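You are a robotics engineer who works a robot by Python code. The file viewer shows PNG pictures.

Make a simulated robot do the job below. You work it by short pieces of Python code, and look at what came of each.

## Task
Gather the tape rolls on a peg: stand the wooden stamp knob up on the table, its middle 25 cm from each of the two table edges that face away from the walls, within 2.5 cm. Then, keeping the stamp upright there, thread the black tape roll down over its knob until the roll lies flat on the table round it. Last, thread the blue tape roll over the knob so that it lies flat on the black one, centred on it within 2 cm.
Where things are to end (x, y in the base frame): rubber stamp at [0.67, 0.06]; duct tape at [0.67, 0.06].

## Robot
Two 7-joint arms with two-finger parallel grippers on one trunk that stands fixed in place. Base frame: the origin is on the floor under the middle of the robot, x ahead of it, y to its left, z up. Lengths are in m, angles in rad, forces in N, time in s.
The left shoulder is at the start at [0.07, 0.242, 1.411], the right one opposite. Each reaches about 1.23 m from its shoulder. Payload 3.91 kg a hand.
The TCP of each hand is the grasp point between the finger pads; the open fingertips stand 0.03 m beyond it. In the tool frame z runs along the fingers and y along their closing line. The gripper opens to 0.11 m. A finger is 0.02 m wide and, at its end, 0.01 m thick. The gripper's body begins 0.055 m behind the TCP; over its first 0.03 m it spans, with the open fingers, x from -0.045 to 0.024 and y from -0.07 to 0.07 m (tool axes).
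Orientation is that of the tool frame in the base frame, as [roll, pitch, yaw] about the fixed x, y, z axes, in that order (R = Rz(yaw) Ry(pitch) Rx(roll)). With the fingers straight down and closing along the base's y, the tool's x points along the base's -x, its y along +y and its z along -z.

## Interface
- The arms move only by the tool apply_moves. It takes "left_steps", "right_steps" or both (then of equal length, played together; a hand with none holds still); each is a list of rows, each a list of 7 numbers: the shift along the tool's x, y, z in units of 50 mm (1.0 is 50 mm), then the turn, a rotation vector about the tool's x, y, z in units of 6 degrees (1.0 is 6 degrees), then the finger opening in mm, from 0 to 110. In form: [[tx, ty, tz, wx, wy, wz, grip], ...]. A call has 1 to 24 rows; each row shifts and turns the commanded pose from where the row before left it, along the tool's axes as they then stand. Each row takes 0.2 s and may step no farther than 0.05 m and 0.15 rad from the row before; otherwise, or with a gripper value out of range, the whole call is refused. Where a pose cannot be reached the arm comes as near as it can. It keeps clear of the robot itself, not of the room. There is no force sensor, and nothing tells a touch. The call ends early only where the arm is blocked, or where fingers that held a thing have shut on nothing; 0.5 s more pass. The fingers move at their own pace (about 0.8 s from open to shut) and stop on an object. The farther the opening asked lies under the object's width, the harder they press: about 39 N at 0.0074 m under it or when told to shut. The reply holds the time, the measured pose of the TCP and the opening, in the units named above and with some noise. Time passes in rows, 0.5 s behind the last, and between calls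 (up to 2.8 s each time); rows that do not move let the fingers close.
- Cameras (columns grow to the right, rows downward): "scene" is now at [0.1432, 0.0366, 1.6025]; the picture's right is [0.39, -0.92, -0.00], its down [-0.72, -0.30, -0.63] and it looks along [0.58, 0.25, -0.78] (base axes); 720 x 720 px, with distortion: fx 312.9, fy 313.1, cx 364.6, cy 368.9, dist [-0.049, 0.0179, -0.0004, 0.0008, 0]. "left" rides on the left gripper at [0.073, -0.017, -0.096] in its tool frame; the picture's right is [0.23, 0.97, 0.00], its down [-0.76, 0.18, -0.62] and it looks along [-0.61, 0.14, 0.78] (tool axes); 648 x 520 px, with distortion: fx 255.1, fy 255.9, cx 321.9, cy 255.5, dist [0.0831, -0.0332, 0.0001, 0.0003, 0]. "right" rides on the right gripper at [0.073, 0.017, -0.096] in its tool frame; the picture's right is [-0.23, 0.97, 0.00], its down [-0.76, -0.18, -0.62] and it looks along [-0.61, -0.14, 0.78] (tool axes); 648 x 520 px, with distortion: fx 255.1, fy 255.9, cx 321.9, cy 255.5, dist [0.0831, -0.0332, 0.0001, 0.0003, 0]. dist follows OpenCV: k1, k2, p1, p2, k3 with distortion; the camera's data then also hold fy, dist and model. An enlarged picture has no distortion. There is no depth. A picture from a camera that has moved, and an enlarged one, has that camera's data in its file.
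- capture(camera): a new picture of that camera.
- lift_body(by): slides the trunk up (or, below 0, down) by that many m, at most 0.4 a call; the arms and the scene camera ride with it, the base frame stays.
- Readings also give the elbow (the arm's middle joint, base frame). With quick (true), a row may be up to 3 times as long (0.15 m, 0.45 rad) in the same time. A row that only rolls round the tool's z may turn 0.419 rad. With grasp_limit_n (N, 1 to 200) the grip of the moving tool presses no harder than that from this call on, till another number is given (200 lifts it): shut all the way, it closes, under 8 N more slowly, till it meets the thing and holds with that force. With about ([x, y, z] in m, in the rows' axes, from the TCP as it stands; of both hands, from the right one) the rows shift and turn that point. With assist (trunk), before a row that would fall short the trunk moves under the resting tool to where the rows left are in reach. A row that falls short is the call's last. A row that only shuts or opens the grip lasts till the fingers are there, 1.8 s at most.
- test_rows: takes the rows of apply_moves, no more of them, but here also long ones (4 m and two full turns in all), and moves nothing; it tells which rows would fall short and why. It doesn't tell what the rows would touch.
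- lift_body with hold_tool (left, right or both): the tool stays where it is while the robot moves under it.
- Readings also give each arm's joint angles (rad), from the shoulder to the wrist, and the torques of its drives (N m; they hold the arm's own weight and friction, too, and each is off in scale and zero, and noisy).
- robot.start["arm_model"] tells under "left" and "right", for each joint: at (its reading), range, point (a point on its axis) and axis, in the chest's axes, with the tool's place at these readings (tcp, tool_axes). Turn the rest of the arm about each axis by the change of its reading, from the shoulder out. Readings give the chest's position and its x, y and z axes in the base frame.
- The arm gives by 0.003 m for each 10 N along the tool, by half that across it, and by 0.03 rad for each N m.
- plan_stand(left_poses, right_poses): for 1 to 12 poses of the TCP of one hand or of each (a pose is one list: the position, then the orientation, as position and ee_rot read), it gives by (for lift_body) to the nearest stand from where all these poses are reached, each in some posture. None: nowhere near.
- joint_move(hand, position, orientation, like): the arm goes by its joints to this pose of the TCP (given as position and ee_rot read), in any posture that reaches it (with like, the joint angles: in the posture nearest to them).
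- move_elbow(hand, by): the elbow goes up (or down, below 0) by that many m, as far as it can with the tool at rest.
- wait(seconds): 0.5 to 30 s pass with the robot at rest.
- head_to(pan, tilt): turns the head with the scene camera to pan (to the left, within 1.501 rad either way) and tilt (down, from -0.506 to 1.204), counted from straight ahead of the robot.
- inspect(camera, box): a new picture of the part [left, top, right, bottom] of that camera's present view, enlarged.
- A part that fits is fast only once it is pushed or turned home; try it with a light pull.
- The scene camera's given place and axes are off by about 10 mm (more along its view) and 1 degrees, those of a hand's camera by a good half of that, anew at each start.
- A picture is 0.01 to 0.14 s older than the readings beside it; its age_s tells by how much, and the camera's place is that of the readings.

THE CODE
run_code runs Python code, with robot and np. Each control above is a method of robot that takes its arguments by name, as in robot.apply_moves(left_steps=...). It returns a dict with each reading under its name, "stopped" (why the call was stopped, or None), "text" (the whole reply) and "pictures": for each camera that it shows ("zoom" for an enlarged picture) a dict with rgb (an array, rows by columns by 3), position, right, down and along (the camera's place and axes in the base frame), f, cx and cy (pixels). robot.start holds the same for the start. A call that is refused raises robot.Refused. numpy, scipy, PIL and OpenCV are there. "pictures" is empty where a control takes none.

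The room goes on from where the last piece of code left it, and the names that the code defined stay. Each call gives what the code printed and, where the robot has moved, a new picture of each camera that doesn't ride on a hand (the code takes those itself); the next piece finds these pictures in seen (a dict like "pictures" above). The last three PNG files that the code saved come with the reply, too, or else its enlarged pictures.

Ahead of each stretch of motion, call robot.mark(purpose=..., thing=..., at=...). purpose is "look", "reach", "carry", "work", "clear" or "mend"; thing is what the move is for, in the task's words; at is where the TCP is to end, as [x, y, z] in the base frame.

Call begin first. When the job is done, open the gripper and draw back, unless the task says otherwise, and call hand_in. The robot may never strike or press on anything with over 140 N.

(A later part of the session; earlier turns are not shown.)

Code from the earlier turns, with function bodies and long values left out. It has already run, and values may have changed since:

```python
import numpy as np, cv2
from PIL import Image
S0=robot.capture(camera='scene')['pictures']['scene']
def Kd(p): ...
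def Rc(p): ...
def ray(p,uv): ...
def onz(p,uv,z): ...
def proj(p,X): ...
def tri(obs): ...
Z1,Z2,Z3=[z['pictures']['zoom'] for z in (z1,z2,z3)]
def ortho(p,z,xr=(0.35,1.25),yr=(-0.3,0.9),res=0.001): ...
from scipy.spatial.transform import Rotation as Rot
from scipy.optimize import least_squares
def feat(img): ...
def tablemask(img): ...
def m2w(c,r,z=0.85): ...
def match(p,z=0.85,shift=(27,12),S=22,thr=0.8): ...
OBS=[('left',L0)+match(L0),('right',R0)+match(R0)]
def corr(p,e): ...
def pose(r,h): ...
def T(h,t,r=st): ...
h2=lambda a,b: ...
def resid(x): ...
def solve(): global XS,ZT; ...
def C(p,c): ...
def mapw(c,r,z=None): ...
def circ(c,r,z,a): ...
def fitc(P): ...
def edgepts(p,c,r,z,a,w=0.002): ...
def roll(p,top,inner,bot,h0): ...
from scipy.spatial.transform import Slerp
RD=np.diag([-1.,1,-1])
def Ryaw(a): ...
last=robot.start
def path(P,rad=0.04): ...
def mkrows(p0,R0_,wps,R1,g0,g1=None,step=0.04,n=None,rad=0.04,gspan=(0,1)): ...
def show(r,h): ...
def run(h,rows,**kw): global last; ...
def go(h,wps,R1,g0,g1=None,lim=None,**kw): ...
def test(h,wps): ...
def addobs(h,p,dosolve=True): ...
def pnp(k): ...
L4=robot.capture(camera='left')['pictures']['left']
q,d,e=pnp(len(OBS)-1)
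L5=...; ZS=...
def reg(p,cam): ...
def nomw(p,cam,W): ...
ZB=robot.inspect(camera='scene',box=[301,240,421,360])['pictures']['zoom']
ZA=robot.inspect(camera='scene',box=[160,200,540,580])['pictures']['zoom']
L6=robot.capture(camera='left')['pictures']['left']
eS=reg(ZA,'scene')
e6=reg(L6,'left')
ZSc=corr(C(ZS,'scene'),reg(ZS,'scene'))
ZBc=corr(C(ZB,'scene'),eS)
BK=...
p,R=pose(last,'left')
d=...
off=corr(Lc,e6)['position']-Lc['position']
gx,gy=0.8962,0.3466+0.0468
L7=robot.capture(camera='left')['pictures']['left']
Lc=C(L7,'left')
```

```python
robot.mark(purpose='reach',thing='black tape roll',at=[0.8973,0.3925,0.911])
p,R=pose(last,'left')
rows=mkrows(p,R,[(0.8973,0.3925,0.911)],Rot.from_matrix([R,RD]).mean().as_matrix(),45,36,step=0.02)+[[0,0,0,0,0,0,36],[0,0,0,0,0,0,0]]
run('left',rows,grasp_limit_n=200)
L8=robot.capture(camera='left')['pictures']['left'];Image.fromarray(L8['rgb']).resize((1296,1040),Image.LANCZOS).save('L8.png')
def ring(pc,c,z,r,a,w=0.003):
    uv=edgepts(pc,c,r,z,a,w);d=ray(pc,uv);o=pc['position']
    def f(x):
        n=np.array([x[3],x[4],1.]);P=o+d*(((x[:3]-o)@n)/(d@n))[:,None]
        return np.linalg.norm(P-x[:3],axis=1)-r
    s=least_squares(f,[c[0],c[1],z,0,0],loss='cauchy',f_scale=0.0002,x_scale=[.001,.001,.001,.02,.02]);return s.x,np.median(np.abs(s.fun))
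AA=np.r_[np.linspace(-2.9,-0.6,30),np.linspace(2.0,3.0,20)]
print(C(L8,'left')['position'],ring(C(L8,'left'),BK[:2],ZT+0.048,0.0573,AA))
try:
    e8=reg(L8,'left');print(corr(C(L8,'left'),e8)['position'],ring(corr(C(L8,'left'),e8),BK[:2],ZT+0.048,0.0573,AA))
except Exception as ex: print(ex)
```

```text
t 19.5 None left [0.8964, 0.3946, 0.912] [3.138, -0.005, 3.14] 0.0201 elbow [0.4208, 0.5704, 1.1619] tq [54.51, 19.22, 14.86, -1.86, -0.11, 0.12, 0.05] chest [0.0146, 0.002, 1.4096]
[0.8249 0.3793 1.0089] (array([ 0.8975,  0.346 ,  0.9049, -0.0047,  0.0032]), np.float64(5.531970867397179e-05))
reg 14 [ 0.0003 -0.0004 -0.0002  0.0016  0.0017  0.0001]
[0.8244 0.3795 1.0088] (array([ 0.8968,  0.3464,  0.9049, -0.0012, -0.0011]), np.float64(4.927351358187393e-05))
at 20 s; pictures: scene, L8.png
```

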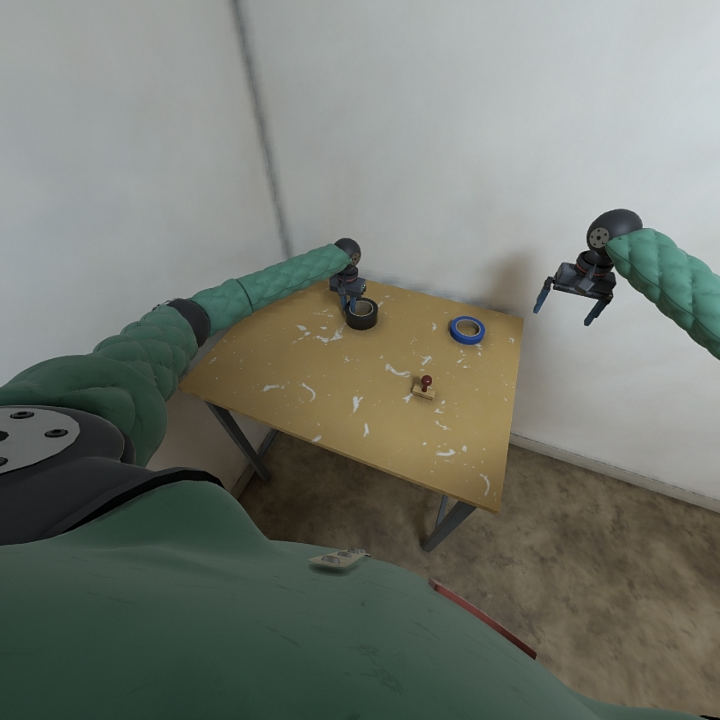

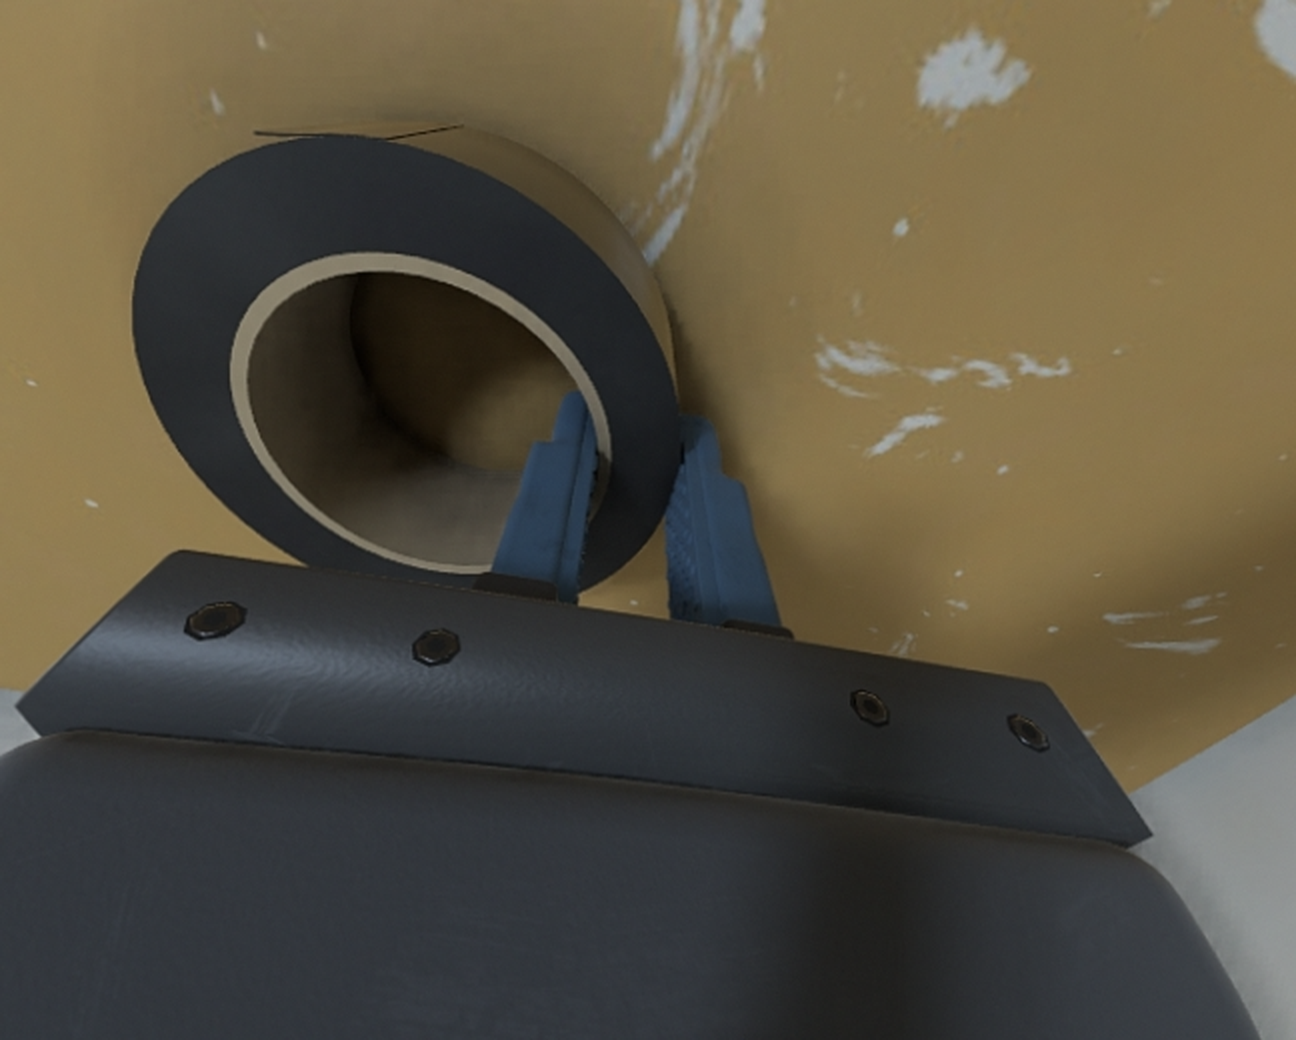

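```python
ST=np.array([0.6708,0.0599])
c8=C(L8,'left');x8=ring(c8,BK[:2],ZT+0.048,0.0573,AA)[0];inCam=Rc(c8).T@(x8[:3]-c8['position'])
p,R=pose(last,'left');zg=p[2]
tx,ty=ST[0]-0.0005,ST[1]+0.0475
robot.mark(purpose='carry',thing='black tape roll',at=[float(tx),float(ty),0.912])
go('left',[(p[0],p[1],zg+0.07),(tx+0.06,ty+0.075,zg+0.115),(tx,ty,zg+0.115),(tx,ty,zg+0.098)],RD,0,step=0.035)
L9=robot.capture(camera='left')['pictures']['left'];Image.fromarray(L9['rgb']).resize((1296,1040),Image.LANCZOS).save('L9.png')
Z9=robot.inspect(camera='scene',box=[370,300,490,420])['pictures']['zoom'];Image.fromarray(Z9['rgb']).save('Z9.png')
c9=corr(C(L9,'left'),reg(L9,'left'));g=c9['position']+Rc(c9)@inCam
print(g,ring(c9,g[:2],g[2],0.0573,AA))
```

```text
t 23.9 None left [0.671, 0.1065, 1.0112] [3.141, 0.003, -3.136] 0.0198 elbow [0.4174, 0.5357, 1.1147] tq [47.16, 10.66, 15.04, 0.08, 0.02, 0.19, 0.03] chest [0.0154, -0.0005, 1.4088]
reg 35 [ 0.0001  0.0003 -0.0001  0.0018 -0.0005 -0.0001]
[0.6722 0.0587 1.0035] (array([ 0.6723,  0.0589,  1.0035, -0.0095, -0.0008]), np.float64(1.9379139340511276e-05))
at 24 s; pictures: scene, L9.png, Z9.png
```

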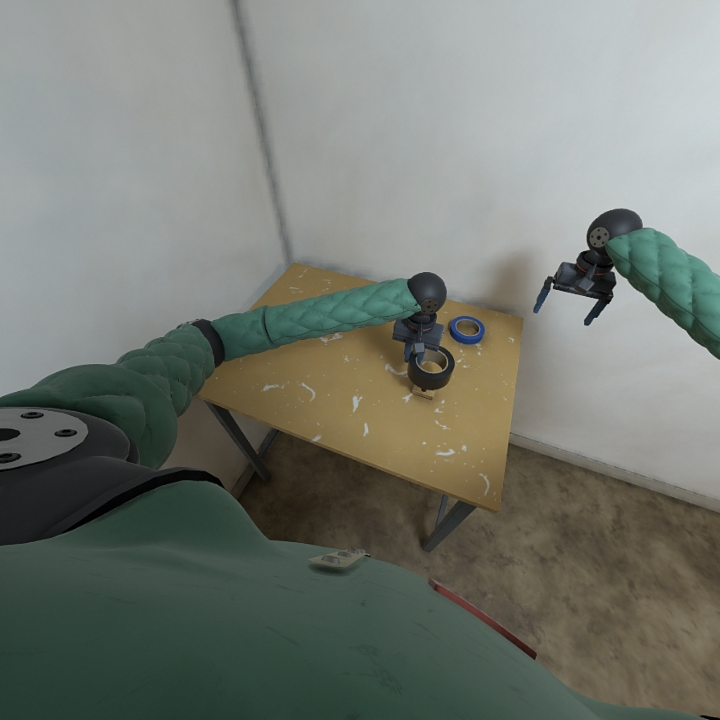

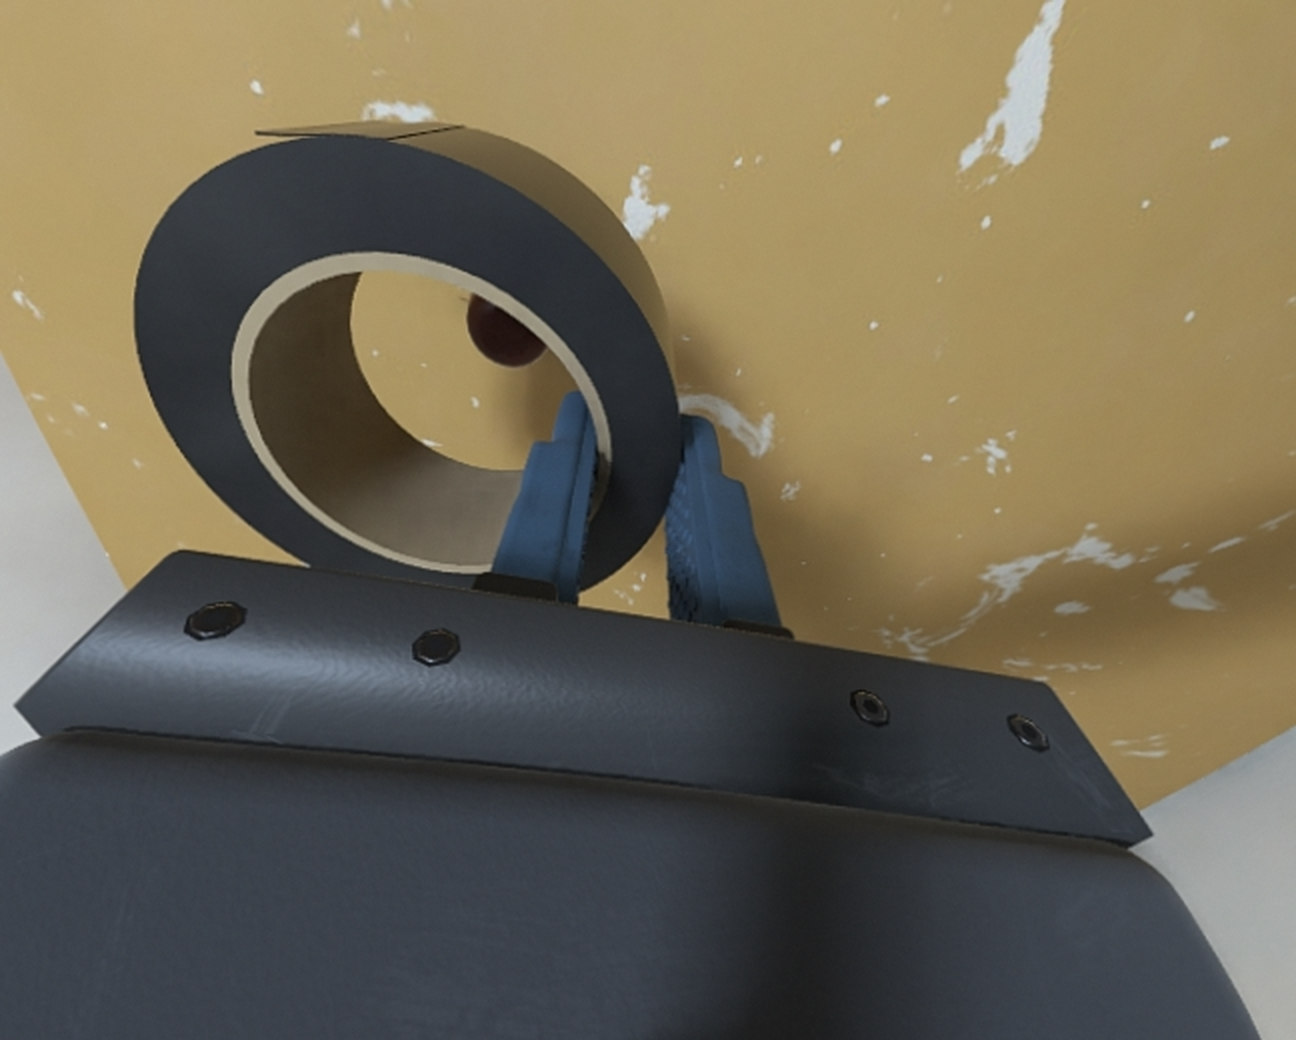

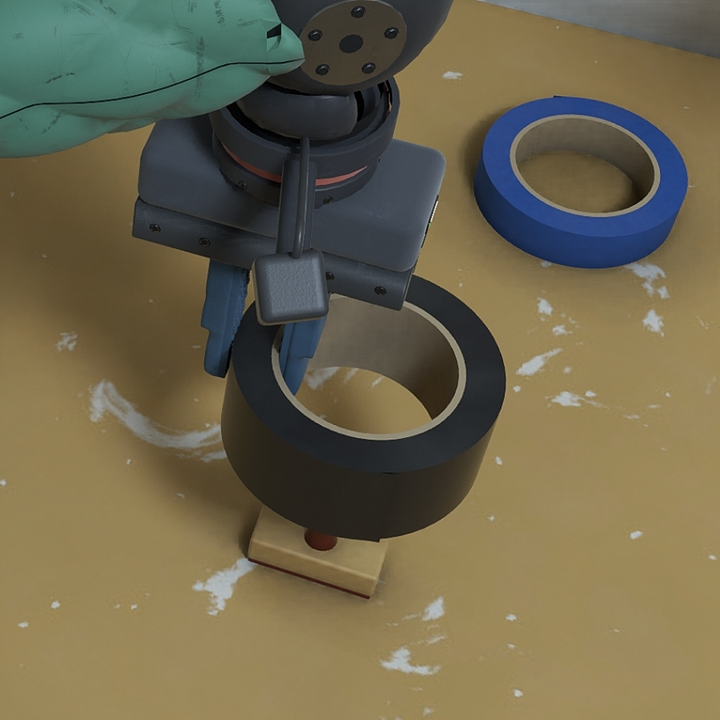

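```python
def sphere(pc,uv,z,r=0.0153):
    d=ray(pc,uv);o=pc['position']
    s=least_squares(lambda x:np.linalg.norm(np.cross(np.r_[x,z]-o,d),axis=1)-r,ST);return s.x,s.fun
print(sphere(c9,[h2(468,320),h2(482,351),h2(514,367),h2(540,357)],ZT+0.0635))
p,R=pose(last,'left')
robot.mark(purpose='carry',thing='black tape roll',at=[0.670,0.1075,0.912])
go('left',[p+np.array([-0.0011,0.0011,-0.070])],R,0,step=0.018)
L10=robot.capture(camera='left')['pictures']['left'];Image.fromarray(L10['rgb']).resize((1296,1040),Image.LANCZOS).save('L10.png')
Z10=robot.inspect(camera='scene',box=[370,310,490,430])['pictures']['zoom'];Image.fromarray(Z10['rgb']).save('Z10.png')
c10=corr(C(L10,'left'),reg(L10,'left'));g=c10['position']+Rc(c10)@inCam
print(g,ring(c10,g[:2],g[2],0.0573,AA)); print(proj(c10,[*ST,ZT+0.0635])*2+0.5)
```

```text
(array([0.6701, 0.0603]), array([-0.0003,  0.    ,  0.0003, -0.0005]))
t 25.7 None left [0.6704, 0.1066, 0.9398] [3.141, 0.003, -3.136] 0.0202 elbow [0.3981, 0.5347, 1.095] tq [48.87, 11.97, 13.93, 0.7, -0.18, 0.1, 0.01] chest [0.0152, -0.0005, 1.4088]
reg 23 [-0.0006  0.0001 -0.0002  0.0013 -0.0003 -0.0016]
[0.6713 0.0594 0.9335] (array([ 0.6713,  0.0595,  0.9333, -0.0102,  0.0002]), np.float64(2.6205414687799355e-05))
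[[452.4689 420.5383]]
at 26 s; pictures: scene, L10.png, Z10.png
```

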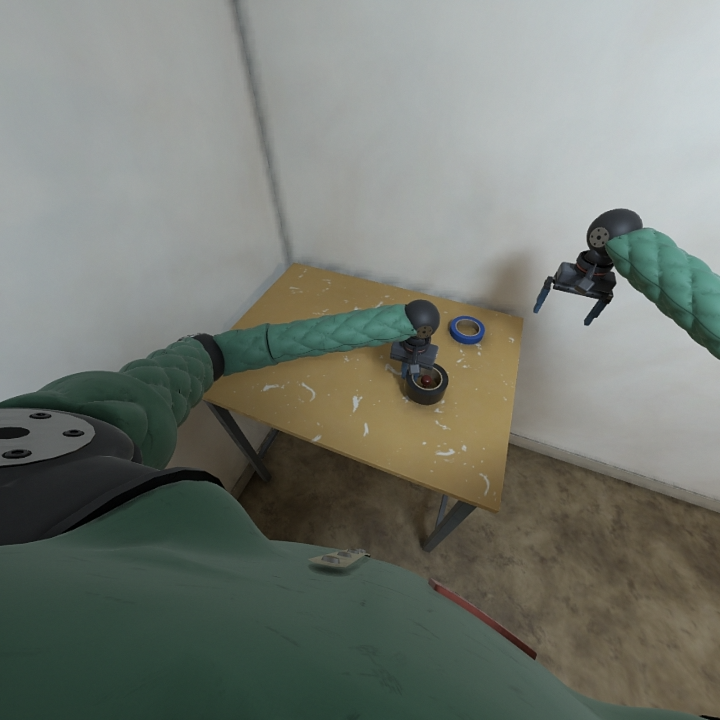

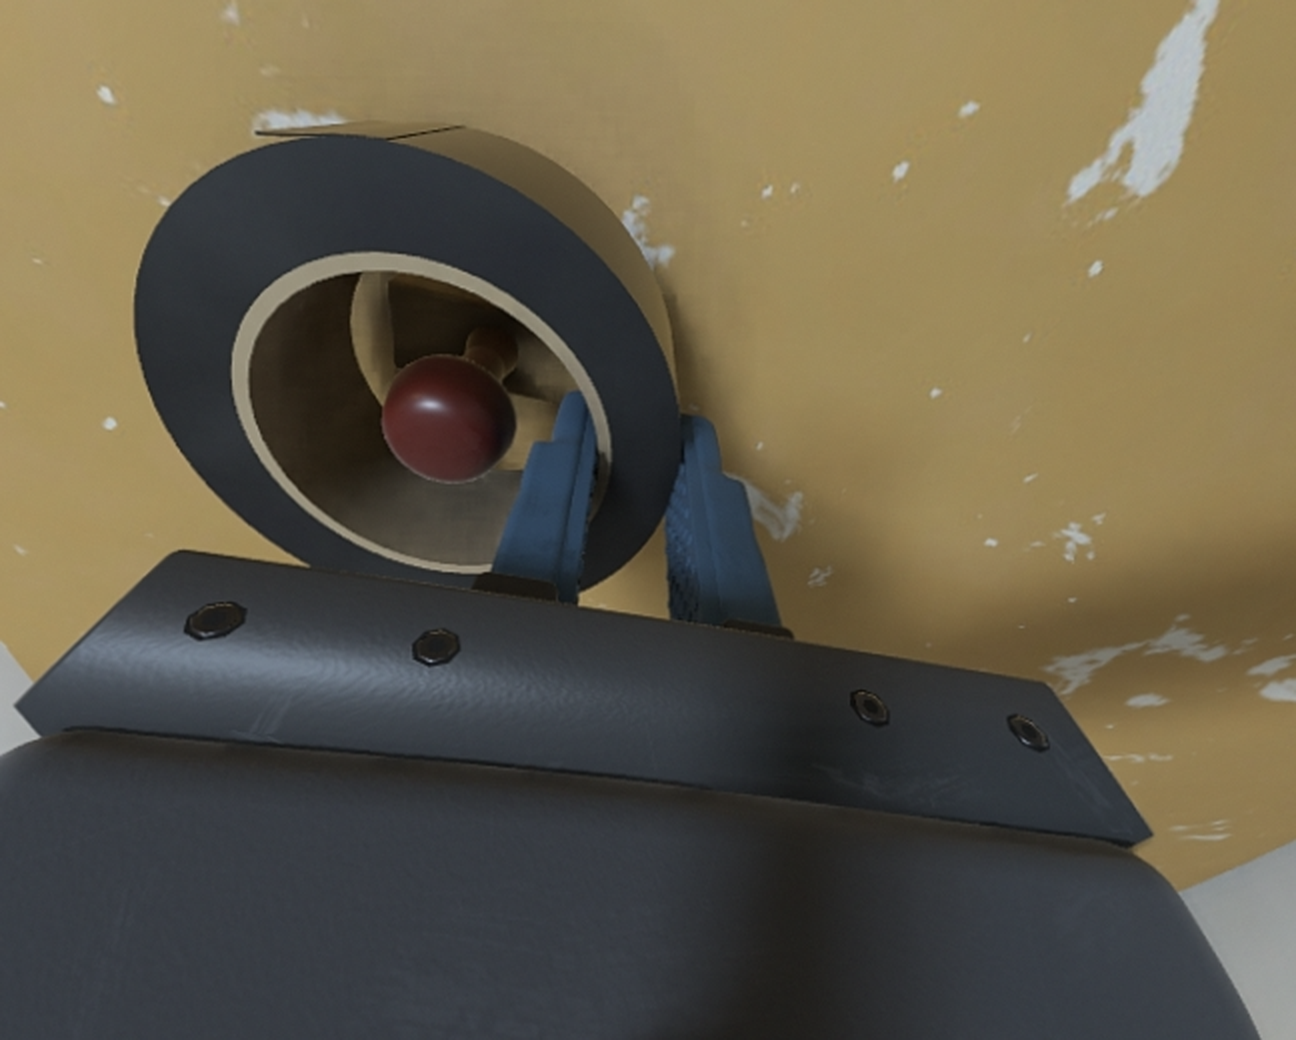

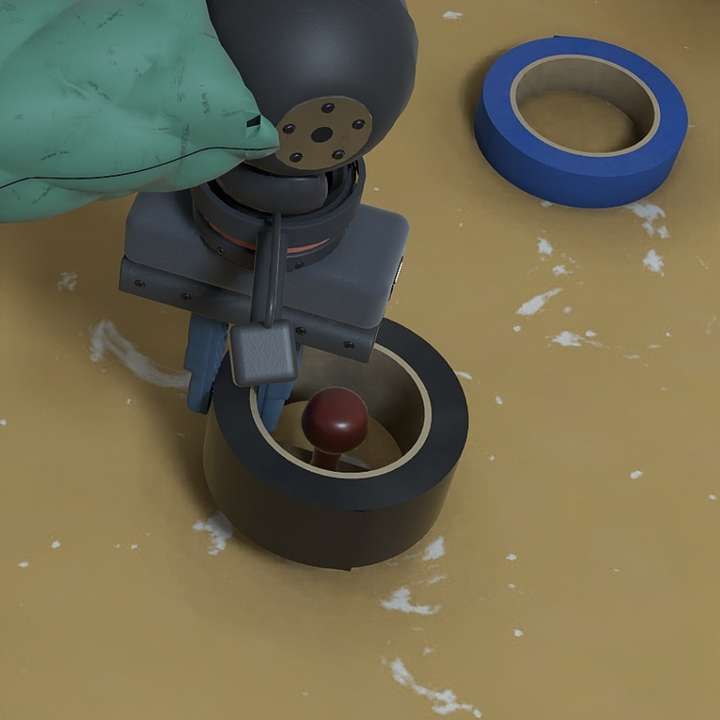

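```python
p,R=pose(last,'left')
go('left',[p+np.array([-0.0006,0.0003,-0.0288])],R,0,step=0.008)
L11=robot.capture(camera='left')['pictures']['left'];Image.fromarray(L11['rgb']).resize((1296,1040),Image.LANCZOS).save('L11.png')
Z11=robot.inspect(camera='scene',box=[370,310,490,430])['pictures']['zoom'];Image.fromarray(Z11['rgb']).save('Z11.png')
c11=corr(C(L11,'left'),reg(L11,'left'));g=c11['position']+Rc(c11)@inCam
print(g,ring(c11,g[:2],g[2],0.0573,AA)); print(proj(c11,[*ST,ZT+0.0635])*2+0.5)
```

```text
t 27.0 None left [0.6701, 0.1064, 0.9129] [-3.14, 0.0, -3.132] 0.0202 elbow [0.3908, 0.5314, 1.0909] tq [44.3, 12.34, 13.66, 0.71, -0.26, 0.05, 0.13] chest [0.0143, 0.0003, 1.41]
reg 14 [ 0.0011  0.0003  0.      0.0009 -0.0002  0.0004]
[0.6702 0.0596 0.9057] (array([ 0.6702,  0.0598,  0.9056, -0.0045,  0.0044]), np.float64(3.107668075273337e-05))
[[412.4165 489.094 ]]
at 27 s; pictures: scene, L11.png, Z11.png
```

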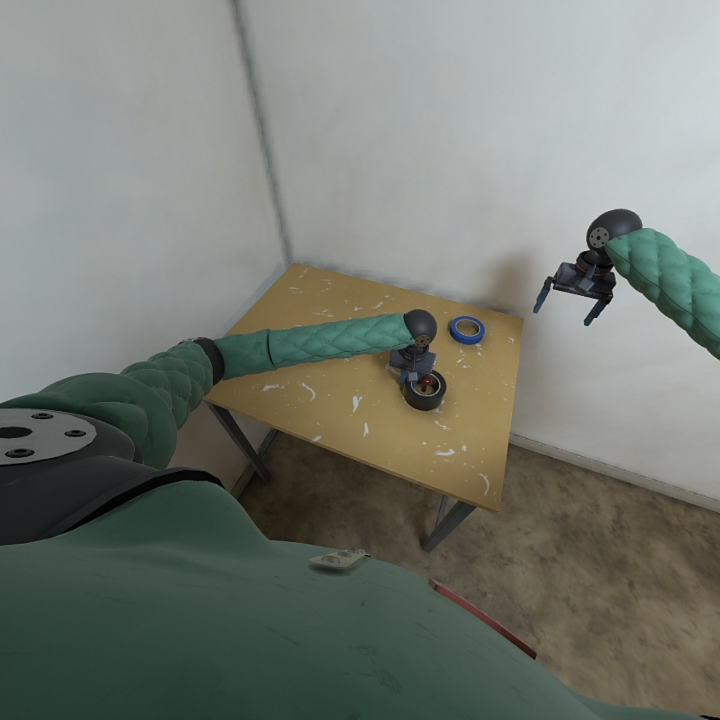

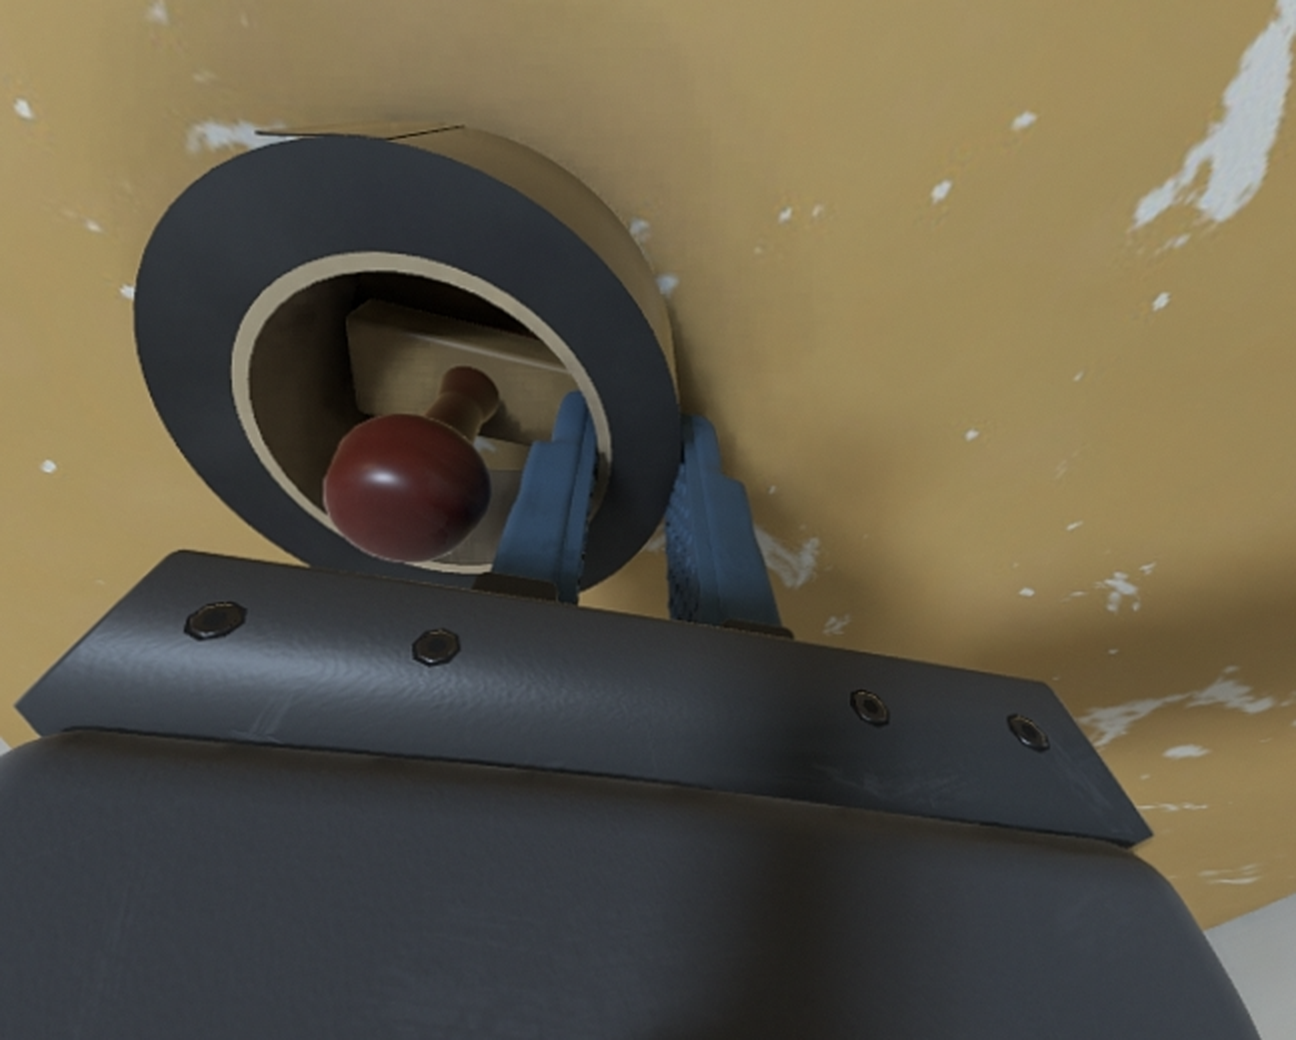

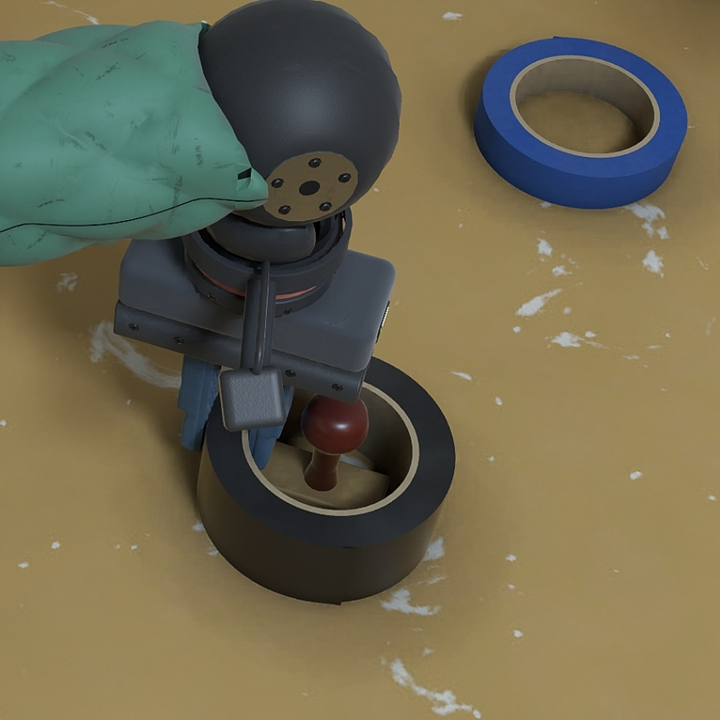

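```python
Z11c=corr(C(Z11,'scene'),reg(Z11,'scene'))
BL=roll(Z11c,[(483,95),(688,122),(570,38),(600,177)],[(516,95),(654,114),(575,61),(595,154)],[(590,208),(520,190)],0.025)[0];print(BL)
gx,gy=float(BL[0]),float(BL[1]+0.0462)
p,R=pose(last,'left')
test('left',[(p[0],p[1],1.02),(gx,gy,0.99),(gx,gy,0.892),(gx,gy,0.96),(0.67,0.106,1.0)])
```

```text
reg 12 [-0.     -0.0002  0.0002 -0.0001  0.0001 -0.0002]
[ 0.9658 -0.0099  0.0558  0.0378  0.025 ]
every row is in reach
at 27 s; pictures: scene
```

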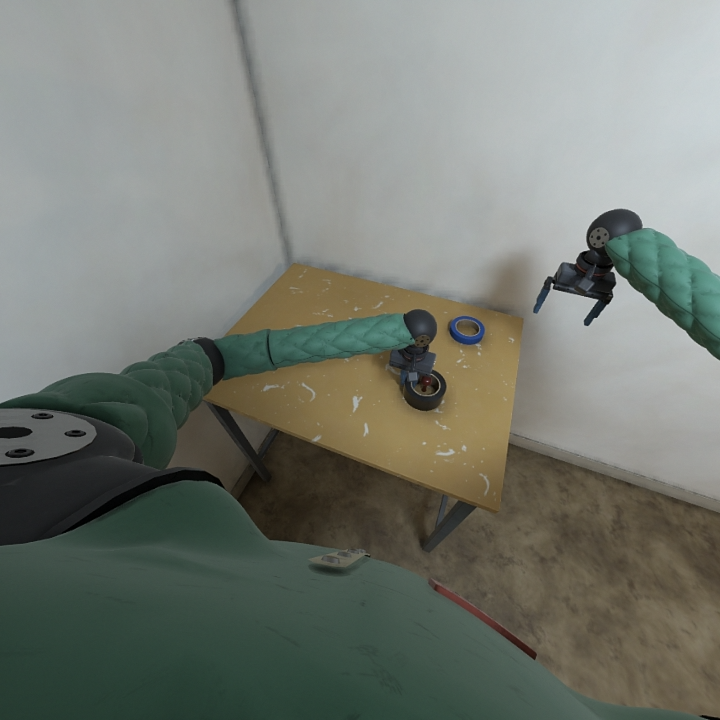

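```python
robot.mark(purpose='clear',thing='black tape roll',at=[0.670,0.1065,0.912])
run('left',[[0,0,0,0,0,0,24.5]])
if last['left_gripper_width']>0.0225:
    robot.mark(purpose='reach',thing='blue tape roll',at=[gx,gy,0.893])
    p,R=pose(last,'left');up=R.T@np.array([0,0,1.]);rows=[]
    for dz in (0.005,0.012,0.02,0.025): rows.append([*map(float,up*dz/0.05),0,0,0,24.5])
    p1=p+[0,0,0.062]
    pp,s=path([p1,(p[0],p[1],1.015),(gx,gy,0.985),(gx,gy,0.935)],0.04)
    n=14;v=np.minimum(1,(n-np.arange(n)-0.5)/4);v[0]=0.85;u=np.cumsum(v)/v.sum();pr=p1;Rr=R
    sl=Slerp([0,1],Rot.from_matrix([R,RD]))
    for k in u:
        q=np.array([np.interp(k*s[-1],s,pp[:,j]) for j in range(3)]);Rn=sl(min(k,1)).as_matrix()
        rows.append([*map(float,Rr.T@(q-pr)/0.05),*map(float,Rot.from_matrix(Rr.T@Rn).as_rotvec()/np.radians(6)),float(24.5+19.5*np.clip((k-0.25)/0.4,0,1))]);pr=q;Rr=Rn
    run('left',rows)
L12=robot.capture(camera='left')['pictures']['left'];Image.fromarray(L12['rgb']).resize((1296,1040),Image.LANCZOS).save('L12.png')
Z12=robot.inspect(camera='scene',box=[385,295,505,415])['pictures']['zoom'];Image.fromarray(Z12['rgb']).save('Z12.png')
```

```text
t 27.7 None left [0.6693, 0.108, 0.911] [-3.141, 0.002, -3.136] 0.0238 elbow [0.3929, 0.5324, 1.0852] tq [44.69, 12.93, 13.14, 1.33, -0.23, 0.2, 0.15] chest [0.0143, 0.0003, 1.4098]
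t 32.4 None left [0.9649, 0.0344, 0.9361] [-3.14, 0.002, 3.139] 0.044 elbow [0.5419, 0.3255, 1.1603] tq [65.23, 4.32, 12.97, -0.66, -0.05, 0.05, 0.3] chest [0.0167, -0.0031, 1.4118]
at 32 s; pictures: scene, L12.png, Z12.png
```

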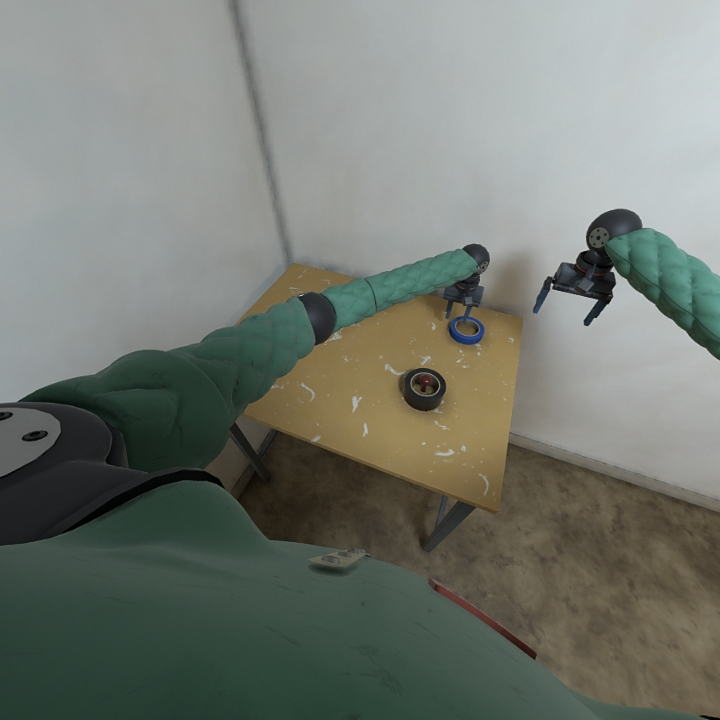

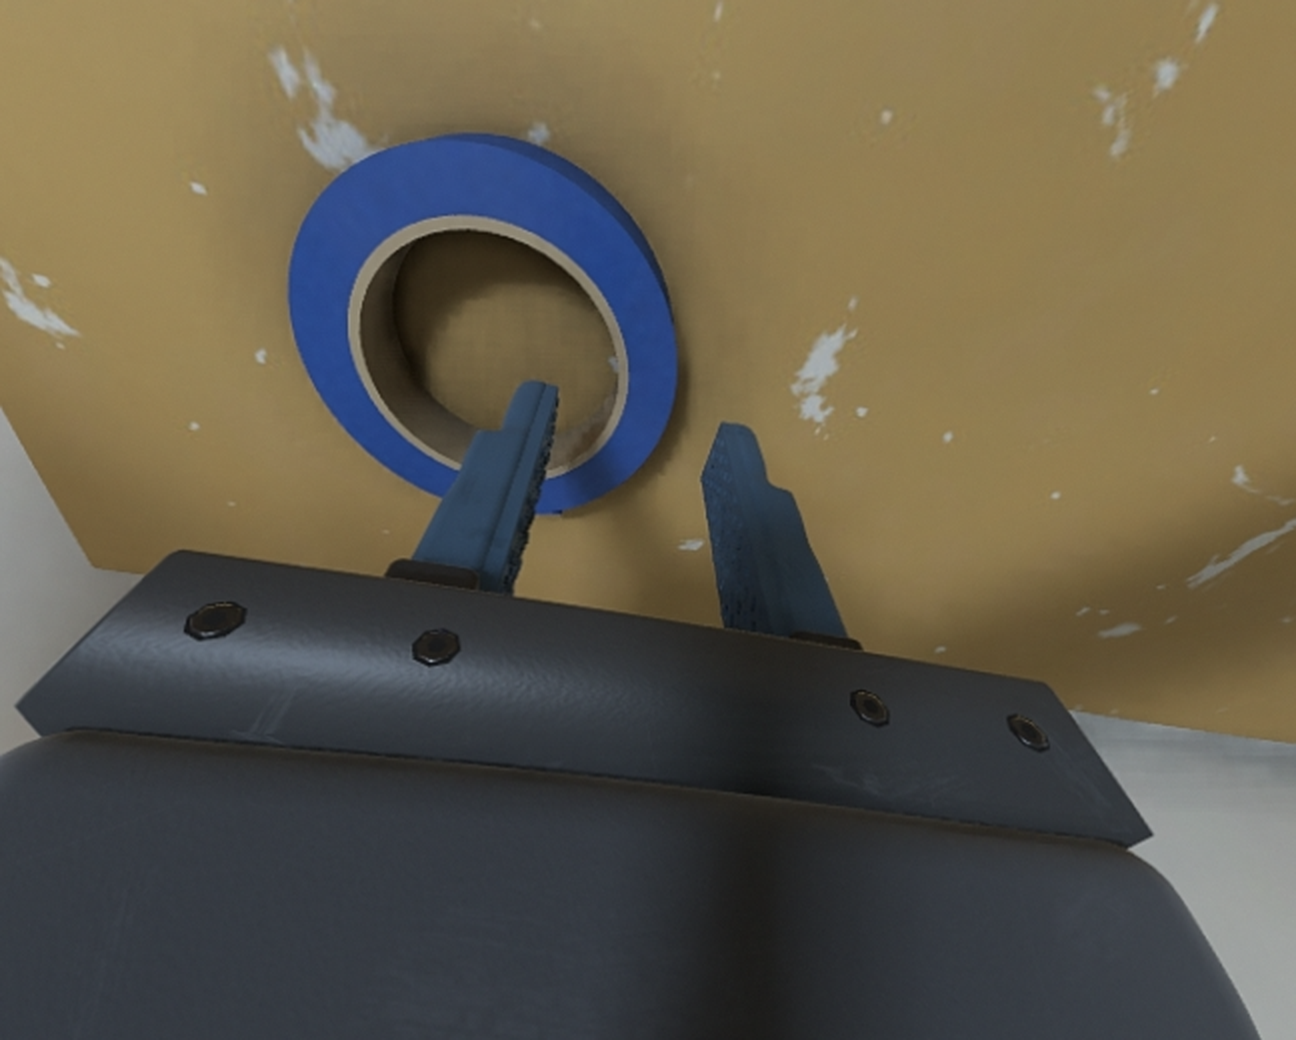

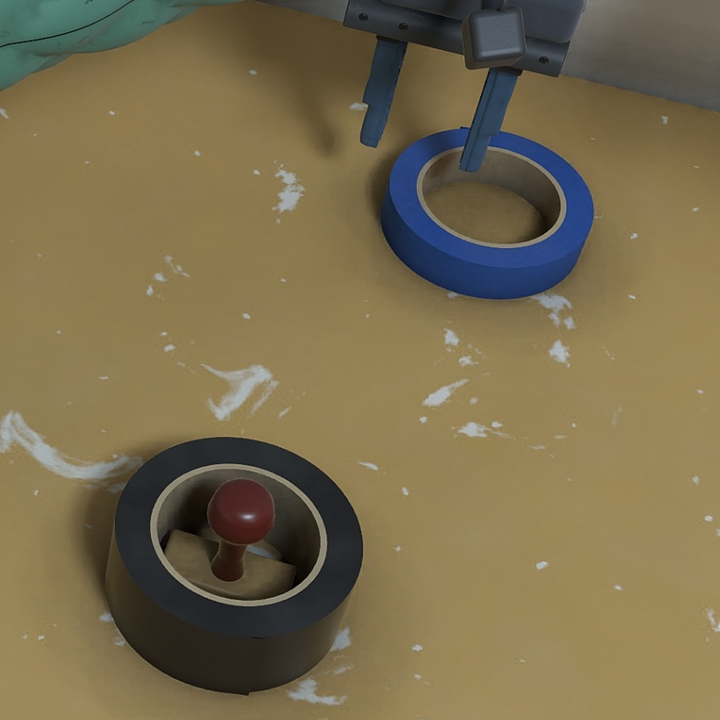

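```python
Z12c=corr(C(Z12,'scene'),reg(Z12,'scene'))
BK=roll(Z12c,[(115,520),(363,550),(225,437),(255,637)],[(156,525),(322,543),(230,469),(247,601)],[(235,693),(160,668)],0.048)[0];print('black',BK,'knob',onz(Z12c,[(241,511)],ZT+0.0635))
c12=C(L12,'left');AB=np.r_[np.linspace(-2.9,-0.6,30),np.linspace(0.5,1.5,12)]
xb,err=ring(c12,BL[:2],ZT+0.025,0.0558,AB);print(xb,err)
p,R=pose(last,'left')
if np.linalg.norm(xb[:2]-BL[:2])<0.004 and abs(xb[2]-ZT-0.025)<0.003:
    tg=np.array([xb[0]-0.0008,xb[1]+0.0465,xb[2]-0.025+0.0365]);print(tg)
    robot.mark(purpose='reach',thing='blue tape roll',at=[float(v) for v in tg])
    rows=mkrows(p,R,[tg],R,44,34,step=0.018)+[[0,0,0,0,0,0,34],[0,0,0,0,0,0,0]]
    run('left',rows)
    L13=robot.capture(camera='left')['pictures']['left'];Image.fromarray(L13['rgb']).resize((1296,1040),Image.LANCZOS).save('L13.png')
    c13=C(L13,'left');AB=np.r_[np.linspace(-2.9,-0.6,30),np.linspace(2.0,3.0,15)]
    x13,err=ring(c13,BL[:2],ZT+0.025,0.0558,AB);print(x13,err)
    inCam=Rc(c13).T@(x13[:3]-c13['position'])
    try: print(ring(corr(c13,reg(L13,'left')),BL[:2],ZT+0.025,0.0558,AB))
    except Exception as ex: print(ex)
```

```text
reg 28 [-0.0002  0.0005 -0.0002  0.0004  0.0001 -0.0002]
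black [0.6704 0.0588 0.0573 0.0378 0.0481] knob [[0.6711 0.0599 0.9212]]
[ 0.9667 -0.012   0.8826 -0.0028  0.0017] 4.0971348413448155e-05
[0.9659 0.0345 0.8941]
t 34.2 None left [0.966, 0.0343, 0.893] [-3.14, 0.0, 3.139] 0.0183 elbow [0.5427, 0.3153, 1.1507] tq [66.49, 2.11, 11.88, 0.04, -0.11, 0.1, 0.16] chest [0.0166, -0.0032, 1.4113]
[ 0.9638 -0.0131  0.8762 -0.0943  0.1206] 0.0002536909844932725
reg 5 [ 0.002  -0.0003  0.0004  0.0022 -0.0001 -0.0014]
(array([ 0.9656, -0.0113,  0.8826,  0.0022,  0.0025]), np.float64(4.466605584040745e-05))
at 34 s; pictures: scene, L13.png
```

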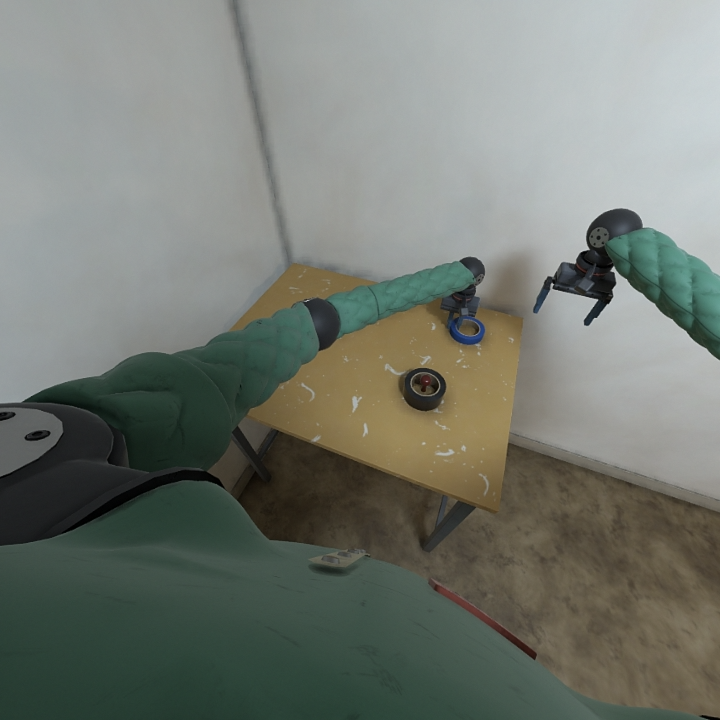

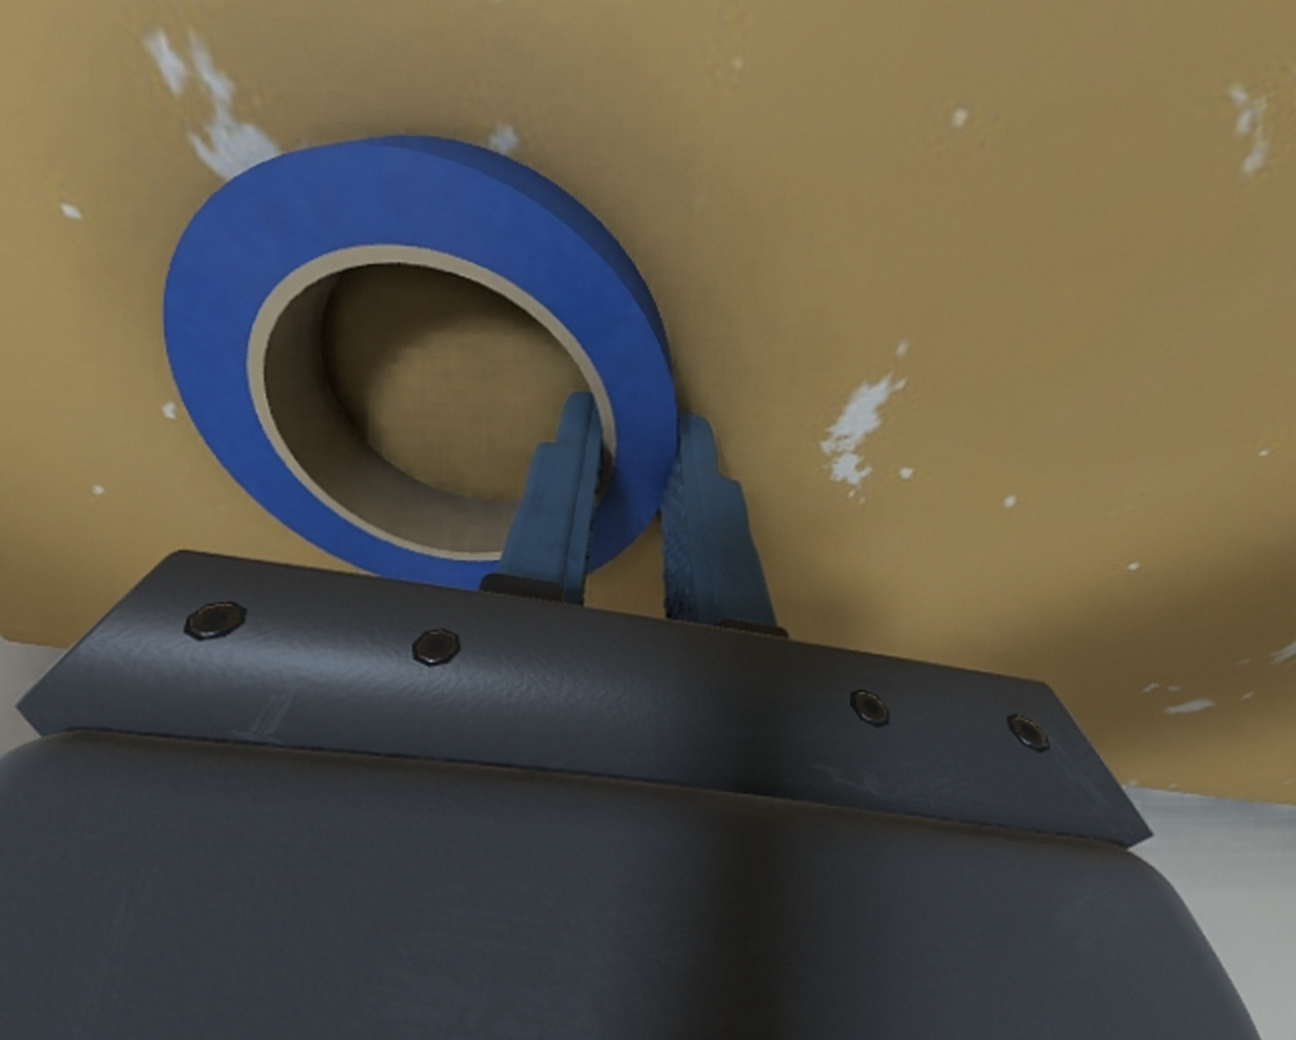

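```python
x13,err=ring(c13,xb[:2],xb[2],0.0558,AB,0.002);print(x13,err)
inCam=Rc(c13).T@(x13[:3]-c13['position'])
p,R=pose(last,'left');zg=p[2]
tx,ty=0.6700,0.0592+0.0466
robot.mark(purpose='carry',thing='blue tape roll',at=[tx,ty,float(zg+0.048)])
go('left',[(p[0],p[1],zg+0.06),(tx+0.11,ty-0.025,zg+0.113),(tx,ty,zg+0.113),(tx,ty,zg+0.095)],RD,0,step=0.035)
L14=robot.capture(camera='left')['pictures']['left'];Image.fromarray(L14['rgb']).resize((1296,1040),Image.LANCZOS).save('L14.png')
Z14=robot.inspect(camera='scene',box=[370,310,490,430])['pictures']['zoom'];Image.fromarray(Z14['rgb']).save('Z14.png')
c14=corr(C(L14,'left'),reg(L14,'left'));g=c14['position']+Rc(c14)@inCam
x14,err=ring(c14,g[:2],g[2],0.0558,AB,0.002);print(g,x14,err,proj(c14,[*ST,ZT+0.0635])*2+0.5)
```

```text
[ 0.9662 -0.0131  0.8834  0.0018 -0.0003] 2.9674909286500628e-05
t 38.2 None left [0.6711, 0.1058, 0.9882] [-3.141, 0.0, 3.139] 0.0183 elbow [0.4155, 0.5333, 1.1105] tq [46.78, 12.5, 14.19, -0.79, -0.17, 0.16, 0.17] chest [0.0142, 0.0003, 1.4106]
reg 28 [ 0.0018  0.0018 -0.0009  0.0017 -0.0007 -0.0011]
[0.6712 0.0598 0.9773] [ 0.6713  0.0598  0.9773  0.003  -0.0006] 4.687031342557463e-05 [[497.9779 347.9444]]
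at 38 s; pictures: scene, L14.png, Z14.png
```

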